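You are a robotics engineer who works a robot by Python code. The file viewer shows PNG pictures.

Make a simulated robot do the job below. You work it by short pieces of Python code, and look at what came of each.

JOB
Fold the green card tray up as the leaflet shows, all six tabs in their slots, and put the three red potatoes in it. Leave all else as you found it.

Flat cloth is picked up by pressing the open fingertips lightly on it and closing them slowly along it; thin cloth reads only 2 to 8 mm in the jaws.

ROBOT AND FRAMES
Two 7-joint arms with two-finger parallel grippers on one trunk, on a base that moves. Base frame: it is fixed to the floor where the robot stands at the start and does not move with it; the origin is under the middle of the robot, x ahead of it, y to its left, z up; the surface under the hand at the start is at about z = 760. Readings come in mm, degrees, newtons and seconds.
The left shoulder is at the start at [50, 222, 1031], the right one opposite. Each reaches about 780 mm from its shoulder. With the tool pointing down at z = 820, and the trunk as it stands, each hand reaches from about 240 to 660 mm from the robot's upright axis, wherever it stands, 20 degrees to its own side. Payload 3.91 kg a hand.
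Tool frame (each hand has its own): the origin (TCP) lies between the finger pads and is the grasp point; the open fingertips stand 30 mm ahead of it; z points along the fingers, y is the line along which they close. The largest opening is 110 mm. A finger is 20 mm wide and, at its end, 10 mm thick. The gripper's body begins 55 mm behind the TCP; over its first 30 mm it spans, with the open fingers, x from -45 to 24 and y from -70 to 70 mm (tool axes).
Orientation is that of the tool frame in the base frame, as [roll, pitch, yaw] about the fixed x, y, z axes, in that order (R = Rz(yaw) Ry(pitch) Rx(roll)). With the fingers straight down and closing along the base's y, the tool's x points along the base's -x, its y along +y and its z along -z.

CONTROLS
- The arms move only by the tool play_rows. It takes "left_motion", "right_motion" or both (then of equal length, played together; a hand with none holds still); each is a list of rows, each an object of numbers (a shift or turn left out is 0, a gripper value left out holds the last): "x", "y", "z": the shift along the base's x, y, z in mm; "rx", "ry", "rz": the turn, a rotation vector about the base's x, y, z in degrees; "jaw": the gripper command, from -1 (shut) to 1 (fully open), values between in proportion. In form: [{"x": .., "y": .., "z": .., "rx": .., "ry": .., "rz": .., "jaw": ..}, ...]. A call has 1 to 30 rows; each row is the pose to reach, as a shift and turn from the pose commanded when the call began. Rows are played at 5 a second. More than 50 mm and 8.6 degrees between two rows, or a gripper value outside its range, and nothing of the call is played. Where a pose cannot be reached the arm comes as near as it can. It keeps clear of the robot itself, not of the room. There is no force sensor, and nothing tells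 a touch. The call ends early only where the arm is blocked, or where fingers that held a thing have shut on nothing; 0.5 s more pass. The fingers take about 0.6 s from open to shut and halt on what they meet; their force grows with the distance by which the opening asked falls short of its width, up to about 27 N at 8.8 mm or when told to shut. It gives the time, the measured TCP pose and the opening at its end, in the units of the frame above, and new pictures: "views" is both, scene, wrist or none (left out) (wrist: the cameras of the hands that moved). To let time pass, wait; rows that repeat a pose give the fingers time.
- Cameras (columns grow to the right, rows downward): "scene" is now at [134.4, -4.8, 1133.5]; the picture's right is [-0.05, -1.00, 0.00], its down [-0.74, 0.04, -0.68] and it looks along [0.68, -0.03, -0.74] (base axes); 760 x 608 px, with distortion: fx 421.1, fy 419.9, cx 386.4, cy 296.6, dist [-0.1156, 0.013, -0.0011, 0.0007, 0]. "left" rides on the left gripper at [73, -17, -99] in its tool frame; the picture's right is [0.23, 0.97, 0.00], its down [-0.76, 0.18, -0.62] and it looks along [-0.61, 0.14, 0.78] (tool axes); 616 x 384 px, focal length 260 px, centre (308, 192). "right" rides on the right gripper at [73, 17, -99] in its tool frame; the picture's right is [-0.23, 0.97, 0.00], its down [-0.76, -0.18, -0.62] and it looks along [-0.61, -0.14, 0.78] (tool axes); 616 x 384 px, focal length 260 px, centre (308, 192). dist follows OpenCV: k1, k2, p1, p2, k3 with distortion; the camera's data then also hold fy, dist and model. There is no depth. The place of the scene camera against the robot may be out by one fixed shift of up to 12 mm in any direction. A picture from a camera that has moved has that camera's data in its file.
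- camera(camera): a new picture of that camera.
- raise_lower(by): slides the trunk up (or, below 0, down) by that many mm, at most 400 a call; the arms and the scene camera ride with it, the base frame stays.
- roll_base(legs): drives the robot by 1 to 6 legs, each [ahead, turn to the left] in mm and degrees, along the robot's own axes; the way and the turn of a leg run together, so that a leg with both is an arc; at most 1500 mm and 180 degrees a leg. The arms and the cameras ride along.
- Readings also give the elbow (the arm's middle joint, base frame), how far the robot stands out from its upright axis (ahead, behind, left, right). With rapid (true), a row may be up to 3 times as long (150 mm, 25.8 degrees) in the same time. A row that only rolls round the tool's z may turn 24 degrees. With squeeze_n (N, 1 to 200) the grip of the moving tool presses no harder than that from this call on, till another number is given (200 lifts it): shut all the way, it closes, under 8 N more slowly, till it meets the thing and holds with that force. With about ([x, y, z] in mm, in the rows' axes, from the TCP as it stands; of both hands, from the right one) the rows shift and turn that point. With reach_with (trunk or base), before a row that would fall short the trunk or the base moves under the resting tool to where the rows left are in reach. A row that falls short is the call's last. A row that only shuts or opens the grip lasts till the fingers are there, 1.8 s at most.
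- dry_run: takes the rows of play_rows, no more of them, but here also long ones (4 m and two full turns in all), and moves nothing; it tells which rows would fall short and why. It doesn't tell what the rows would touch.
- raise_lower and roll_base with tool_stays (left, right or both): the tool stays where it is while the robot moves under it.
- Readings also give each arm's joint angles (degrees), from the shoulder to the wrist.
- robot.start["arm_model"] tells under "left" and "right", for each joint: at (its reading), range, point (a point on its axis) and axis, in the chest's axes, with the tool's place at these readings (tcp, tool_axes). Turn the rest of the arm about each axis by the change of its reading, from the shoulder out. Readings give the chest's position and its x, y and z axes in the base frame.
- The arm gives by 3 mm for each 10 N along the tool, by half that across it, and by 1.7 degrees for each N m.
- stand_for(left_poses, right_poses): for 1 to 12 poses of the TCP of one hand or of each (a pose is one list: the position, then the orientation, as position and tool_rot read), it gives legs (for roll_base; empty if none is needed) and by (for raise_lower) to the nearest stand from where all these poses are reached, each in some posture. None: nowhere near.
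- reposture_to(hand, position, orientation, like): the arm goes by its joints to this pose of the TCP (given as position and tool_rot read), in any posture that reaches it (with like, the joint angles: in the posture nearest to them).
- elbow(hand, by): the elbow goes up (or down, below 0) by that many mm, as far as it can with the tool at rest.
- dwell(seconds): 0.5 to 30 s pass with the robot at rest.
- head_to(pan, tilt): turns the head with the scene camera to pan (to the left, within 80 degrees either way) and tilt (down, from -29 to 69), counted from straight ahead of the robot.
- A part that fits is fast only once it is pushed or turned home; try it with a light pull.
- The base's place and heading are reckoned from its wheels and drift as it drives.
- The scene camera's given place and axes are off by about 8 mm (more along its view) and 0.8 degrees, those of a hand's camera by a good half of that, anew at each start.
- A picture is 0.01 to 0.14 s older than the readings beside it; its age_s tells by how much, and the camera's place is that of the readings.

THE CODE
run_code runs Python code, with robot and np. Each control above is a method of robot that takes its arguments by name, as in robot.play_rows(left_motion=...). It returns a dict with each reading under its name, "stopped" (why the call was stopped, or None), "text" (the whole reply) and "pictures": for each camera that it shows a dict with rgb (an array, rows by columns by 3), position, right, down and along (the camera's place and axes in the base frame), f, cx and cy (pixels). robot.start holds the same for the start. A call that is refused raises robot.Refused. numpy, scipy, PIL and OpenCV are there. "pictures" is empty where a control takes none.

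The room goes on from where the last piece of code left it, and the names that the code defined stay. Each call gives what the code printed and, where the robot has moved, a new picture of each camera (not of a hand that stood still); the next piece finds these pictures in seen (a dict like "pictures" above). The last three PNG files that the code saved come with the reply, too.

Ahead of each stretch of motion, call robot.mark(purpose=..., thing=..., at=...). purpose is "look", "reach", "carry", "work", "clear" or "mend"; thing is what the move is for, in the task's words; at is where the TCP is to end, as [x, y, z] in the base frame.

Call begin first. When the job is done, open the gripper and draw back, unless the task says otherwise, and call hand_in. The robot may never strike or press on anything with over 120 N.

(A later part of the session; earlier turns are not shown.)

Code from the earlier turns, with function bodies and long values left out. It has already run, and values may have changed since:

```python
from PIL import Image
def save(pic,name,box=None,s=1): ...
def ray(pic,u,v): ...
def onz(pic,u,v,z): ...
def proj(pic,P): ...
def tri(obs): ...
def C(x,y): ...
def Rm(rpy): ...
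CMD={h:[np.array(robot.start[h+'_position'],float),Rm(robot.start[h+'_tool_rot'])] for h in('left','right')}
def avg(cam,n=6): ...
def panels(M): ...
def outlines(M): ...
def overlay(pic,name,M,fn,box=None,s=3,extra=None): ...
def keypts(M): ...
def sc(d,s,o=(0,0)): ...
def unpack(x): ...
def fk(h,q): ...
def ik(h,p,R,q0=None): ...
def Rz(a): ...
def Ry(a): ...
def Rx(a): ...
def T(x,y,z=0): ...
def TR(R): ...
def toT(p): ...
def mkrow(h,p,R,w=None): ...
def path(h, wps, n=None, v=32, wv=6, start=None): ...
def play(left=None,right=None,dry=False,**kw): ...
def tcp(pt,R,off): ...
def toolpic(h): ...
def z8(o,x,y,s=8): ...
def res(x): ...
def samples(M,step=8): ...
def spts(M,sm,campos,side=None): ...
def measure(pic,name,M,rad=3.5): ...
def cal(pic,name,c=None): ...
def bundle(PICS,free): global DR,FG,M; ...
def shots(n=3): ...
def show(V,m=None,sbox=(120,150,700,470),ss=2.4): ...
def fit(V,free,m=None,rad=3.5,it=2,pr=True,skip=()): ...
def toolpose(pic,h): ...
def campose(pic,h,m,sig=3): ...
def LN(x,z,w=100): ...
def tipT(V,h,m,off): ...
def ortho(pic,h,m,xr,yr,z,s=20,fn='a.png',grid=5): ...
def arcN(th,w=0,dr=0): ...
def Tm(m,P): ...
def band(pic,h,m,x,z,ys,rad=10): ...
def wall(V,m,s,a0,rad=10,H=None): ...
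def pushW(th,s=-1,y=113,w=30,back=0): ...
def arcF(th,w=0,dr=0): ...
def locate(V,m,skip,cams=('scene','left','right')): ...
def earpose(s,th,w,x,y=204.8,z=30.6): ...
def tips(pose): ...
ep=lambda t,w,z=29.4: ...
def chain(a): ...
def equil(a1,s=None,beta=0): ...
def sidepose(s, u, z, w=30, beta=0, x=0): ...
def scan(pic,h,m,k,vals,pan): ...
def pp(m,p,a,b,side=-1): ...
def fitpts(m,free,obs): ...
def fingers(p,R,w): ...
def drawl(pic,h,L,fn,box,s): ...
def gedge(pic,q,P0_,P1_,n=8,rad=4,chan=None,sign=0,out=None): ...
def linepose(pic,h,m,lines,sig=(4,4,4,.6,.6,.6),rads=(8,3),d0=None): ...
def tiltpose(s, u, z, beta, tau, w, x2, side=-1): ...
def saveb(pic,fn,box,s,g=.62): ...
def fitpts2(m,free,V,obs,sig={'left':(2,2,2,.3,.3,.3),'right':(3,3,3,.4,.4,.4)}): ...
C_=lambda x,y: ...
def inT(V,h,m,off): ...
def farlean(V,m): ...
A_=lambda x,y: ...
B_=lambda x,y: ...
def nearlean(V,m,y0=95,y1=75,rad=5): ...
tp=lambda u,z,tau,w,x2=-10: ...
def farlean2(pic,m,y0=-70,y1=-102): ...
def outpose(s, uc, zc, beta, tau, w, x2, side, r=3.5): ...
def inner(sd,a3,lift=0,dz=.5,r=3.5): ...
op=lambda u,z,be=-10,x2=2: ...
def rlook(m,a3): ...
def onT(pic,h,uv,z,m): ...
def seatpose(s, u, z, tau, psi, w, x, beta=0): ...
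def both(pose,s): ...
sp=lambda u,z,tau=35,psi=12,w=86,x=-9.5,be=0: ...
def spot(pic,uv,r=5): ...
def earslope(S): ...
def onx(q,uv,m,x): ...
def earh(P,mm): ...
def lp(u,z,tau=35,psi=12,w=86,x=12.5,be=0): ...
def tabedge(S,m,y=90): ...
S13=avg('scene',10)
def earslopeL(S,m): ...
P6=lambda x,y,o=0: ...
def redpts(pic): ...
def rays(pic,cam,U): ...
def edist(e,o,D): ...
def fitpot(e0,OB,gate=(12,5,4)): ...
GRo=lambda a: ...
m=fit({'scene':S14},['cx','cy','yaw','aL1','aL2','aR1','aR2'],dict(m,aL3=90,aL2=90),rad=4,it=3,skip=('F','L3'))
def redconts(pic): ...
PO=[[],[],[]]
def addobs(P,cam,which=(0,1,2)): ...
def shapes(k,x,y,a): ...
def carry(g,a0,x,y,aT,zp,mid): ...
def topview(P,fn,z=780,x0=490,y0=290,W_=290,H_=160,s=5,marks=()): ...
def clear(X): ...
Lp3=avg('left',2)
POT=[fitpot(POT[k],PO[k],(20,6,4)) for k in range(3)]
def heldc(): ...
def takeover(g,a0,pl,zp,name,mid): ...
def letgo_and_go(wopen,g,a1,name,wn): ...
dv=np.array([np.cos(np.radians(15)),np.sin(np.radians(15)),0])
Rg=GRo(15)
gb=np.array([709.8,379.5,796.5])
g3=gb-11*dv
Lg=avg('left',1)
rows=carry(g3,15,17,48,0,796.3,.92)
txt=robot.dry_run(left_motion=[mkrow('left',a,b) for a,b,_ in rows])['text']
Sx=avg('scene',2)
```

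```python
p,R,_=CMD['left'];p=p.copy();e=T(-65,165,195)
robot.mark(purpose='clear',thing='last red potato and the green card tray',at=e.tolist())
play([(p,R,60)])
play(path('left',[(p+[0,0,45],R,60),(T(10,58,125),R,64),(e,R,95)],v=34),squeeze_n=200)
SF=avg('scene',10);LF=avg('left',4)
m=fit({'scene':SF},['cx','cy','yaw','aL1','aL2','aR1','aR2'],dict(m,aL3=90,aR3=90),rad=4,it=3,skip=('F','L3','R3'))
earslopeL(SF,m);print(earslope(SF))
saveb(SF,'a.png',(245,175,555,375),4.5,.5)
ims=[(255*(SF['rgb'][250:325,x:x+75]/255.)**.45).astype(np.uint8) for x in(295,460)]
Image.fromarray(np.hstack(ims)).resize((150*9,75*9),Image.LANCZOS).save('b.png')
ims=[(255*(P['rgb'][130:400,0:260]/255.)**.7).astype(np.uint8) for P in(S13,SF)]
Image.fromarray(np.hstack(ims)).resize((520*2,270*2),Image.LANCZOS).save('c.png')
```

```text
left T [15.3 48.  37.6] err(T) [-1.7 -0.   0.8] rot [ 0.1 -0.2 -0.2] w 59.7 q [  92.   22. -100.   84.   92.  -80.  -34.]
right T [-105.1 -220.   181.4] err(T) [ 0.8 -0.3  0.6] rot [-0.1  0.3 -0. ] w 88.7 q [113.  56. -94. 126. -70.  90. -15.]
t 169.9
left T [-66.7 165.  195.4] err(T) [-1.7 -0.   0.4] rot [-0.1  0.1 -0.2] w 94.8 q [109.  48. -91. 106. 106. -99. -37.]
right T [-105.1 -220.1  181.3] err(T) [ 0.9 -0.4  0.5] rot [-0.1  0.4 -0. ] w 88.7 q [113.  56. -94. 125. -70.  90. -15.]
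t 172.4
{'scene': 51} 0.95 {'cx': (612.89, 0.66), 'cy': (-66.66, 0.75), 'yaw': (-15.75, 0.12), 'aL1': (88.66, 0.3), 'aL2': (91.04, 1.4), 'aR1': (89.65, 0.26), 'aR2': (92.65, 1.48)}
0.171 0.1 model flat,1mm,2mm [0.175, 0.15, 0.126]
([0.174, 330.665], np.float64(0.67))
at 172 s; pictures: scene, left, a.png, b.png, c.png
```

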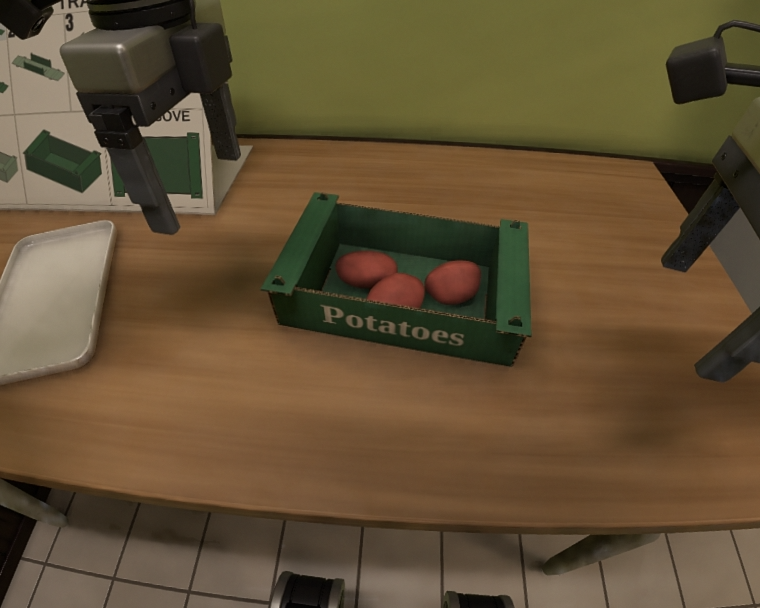

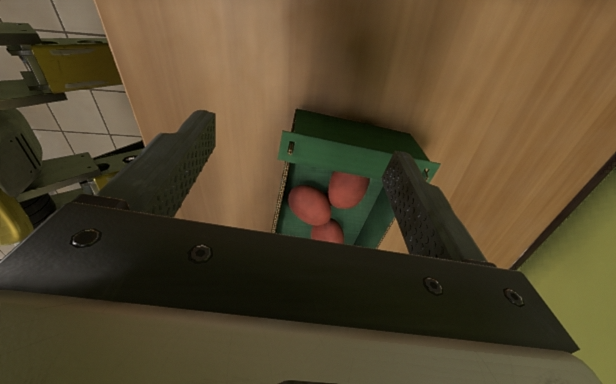

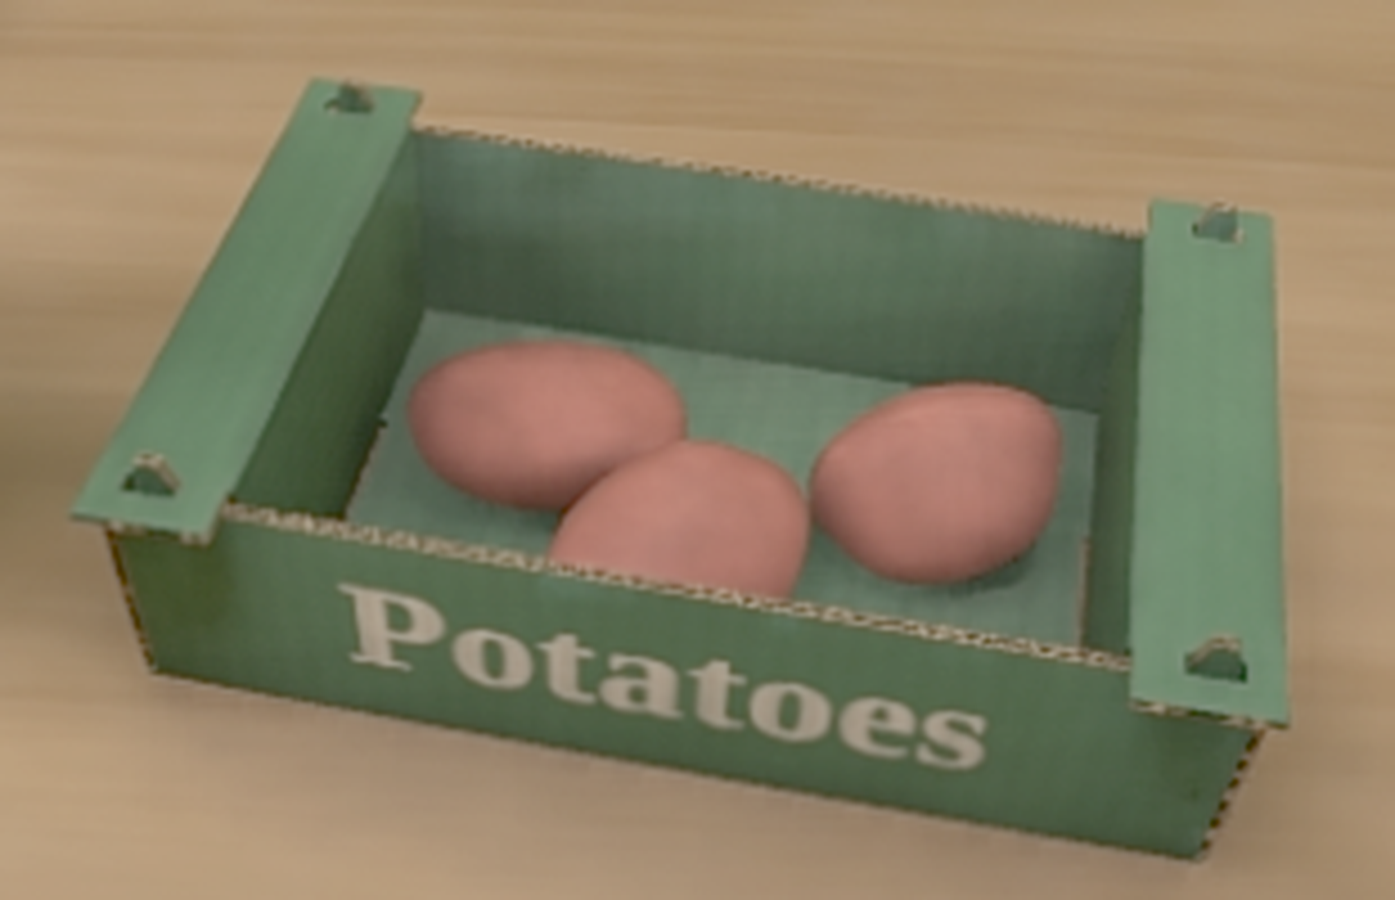

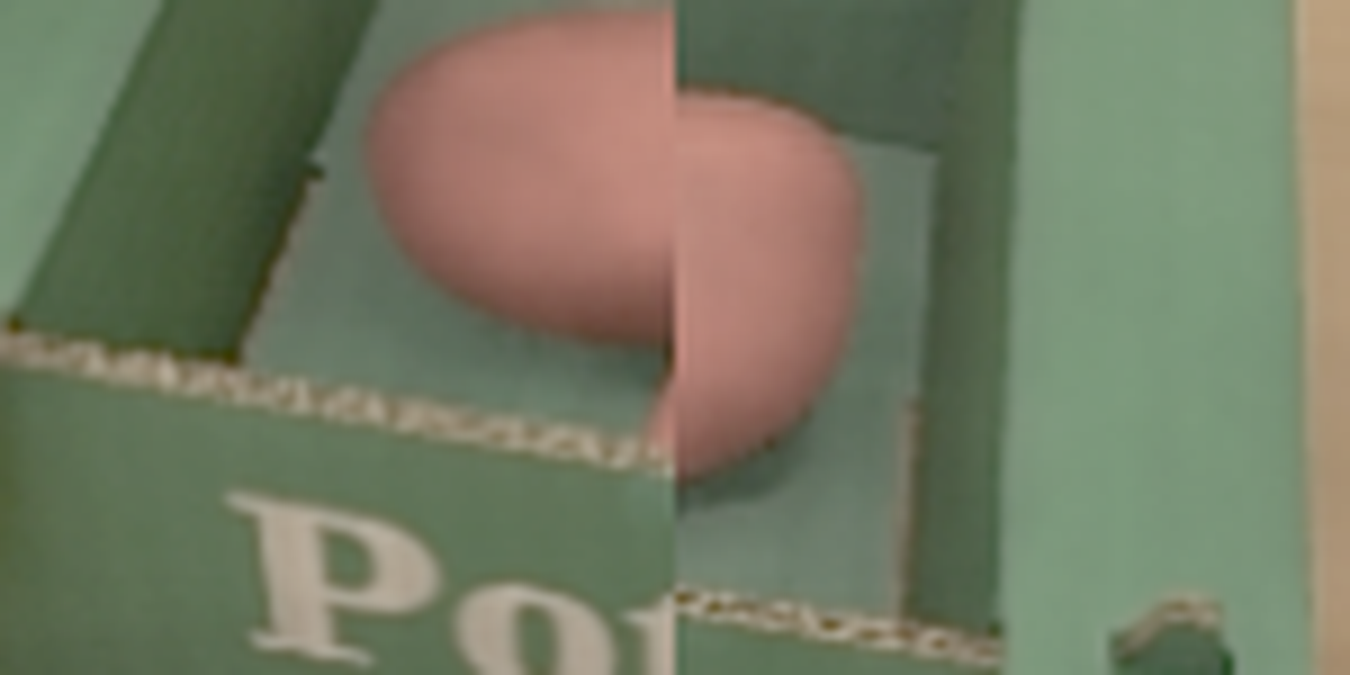

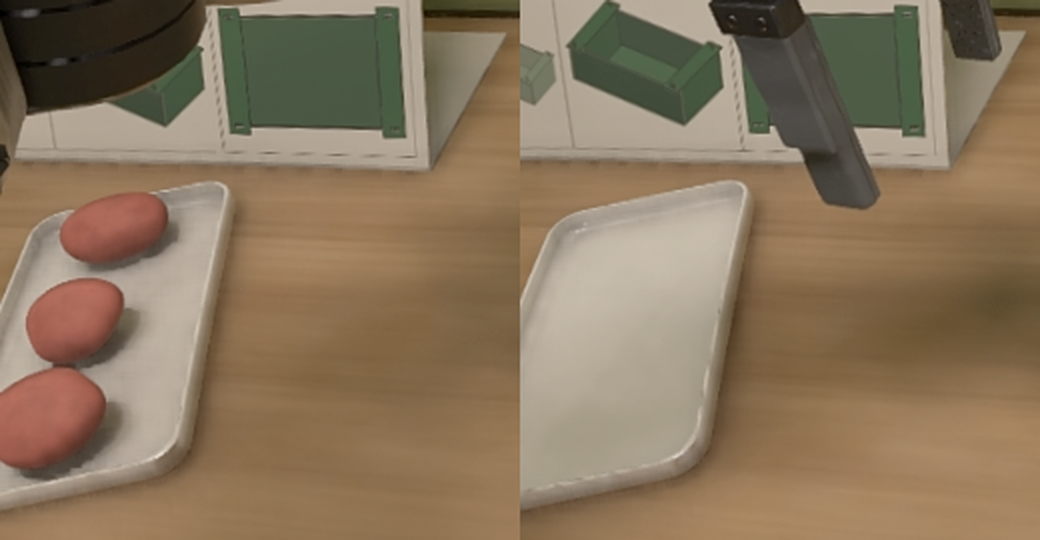

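Request:
hand_in()

```text
Handed in.
```

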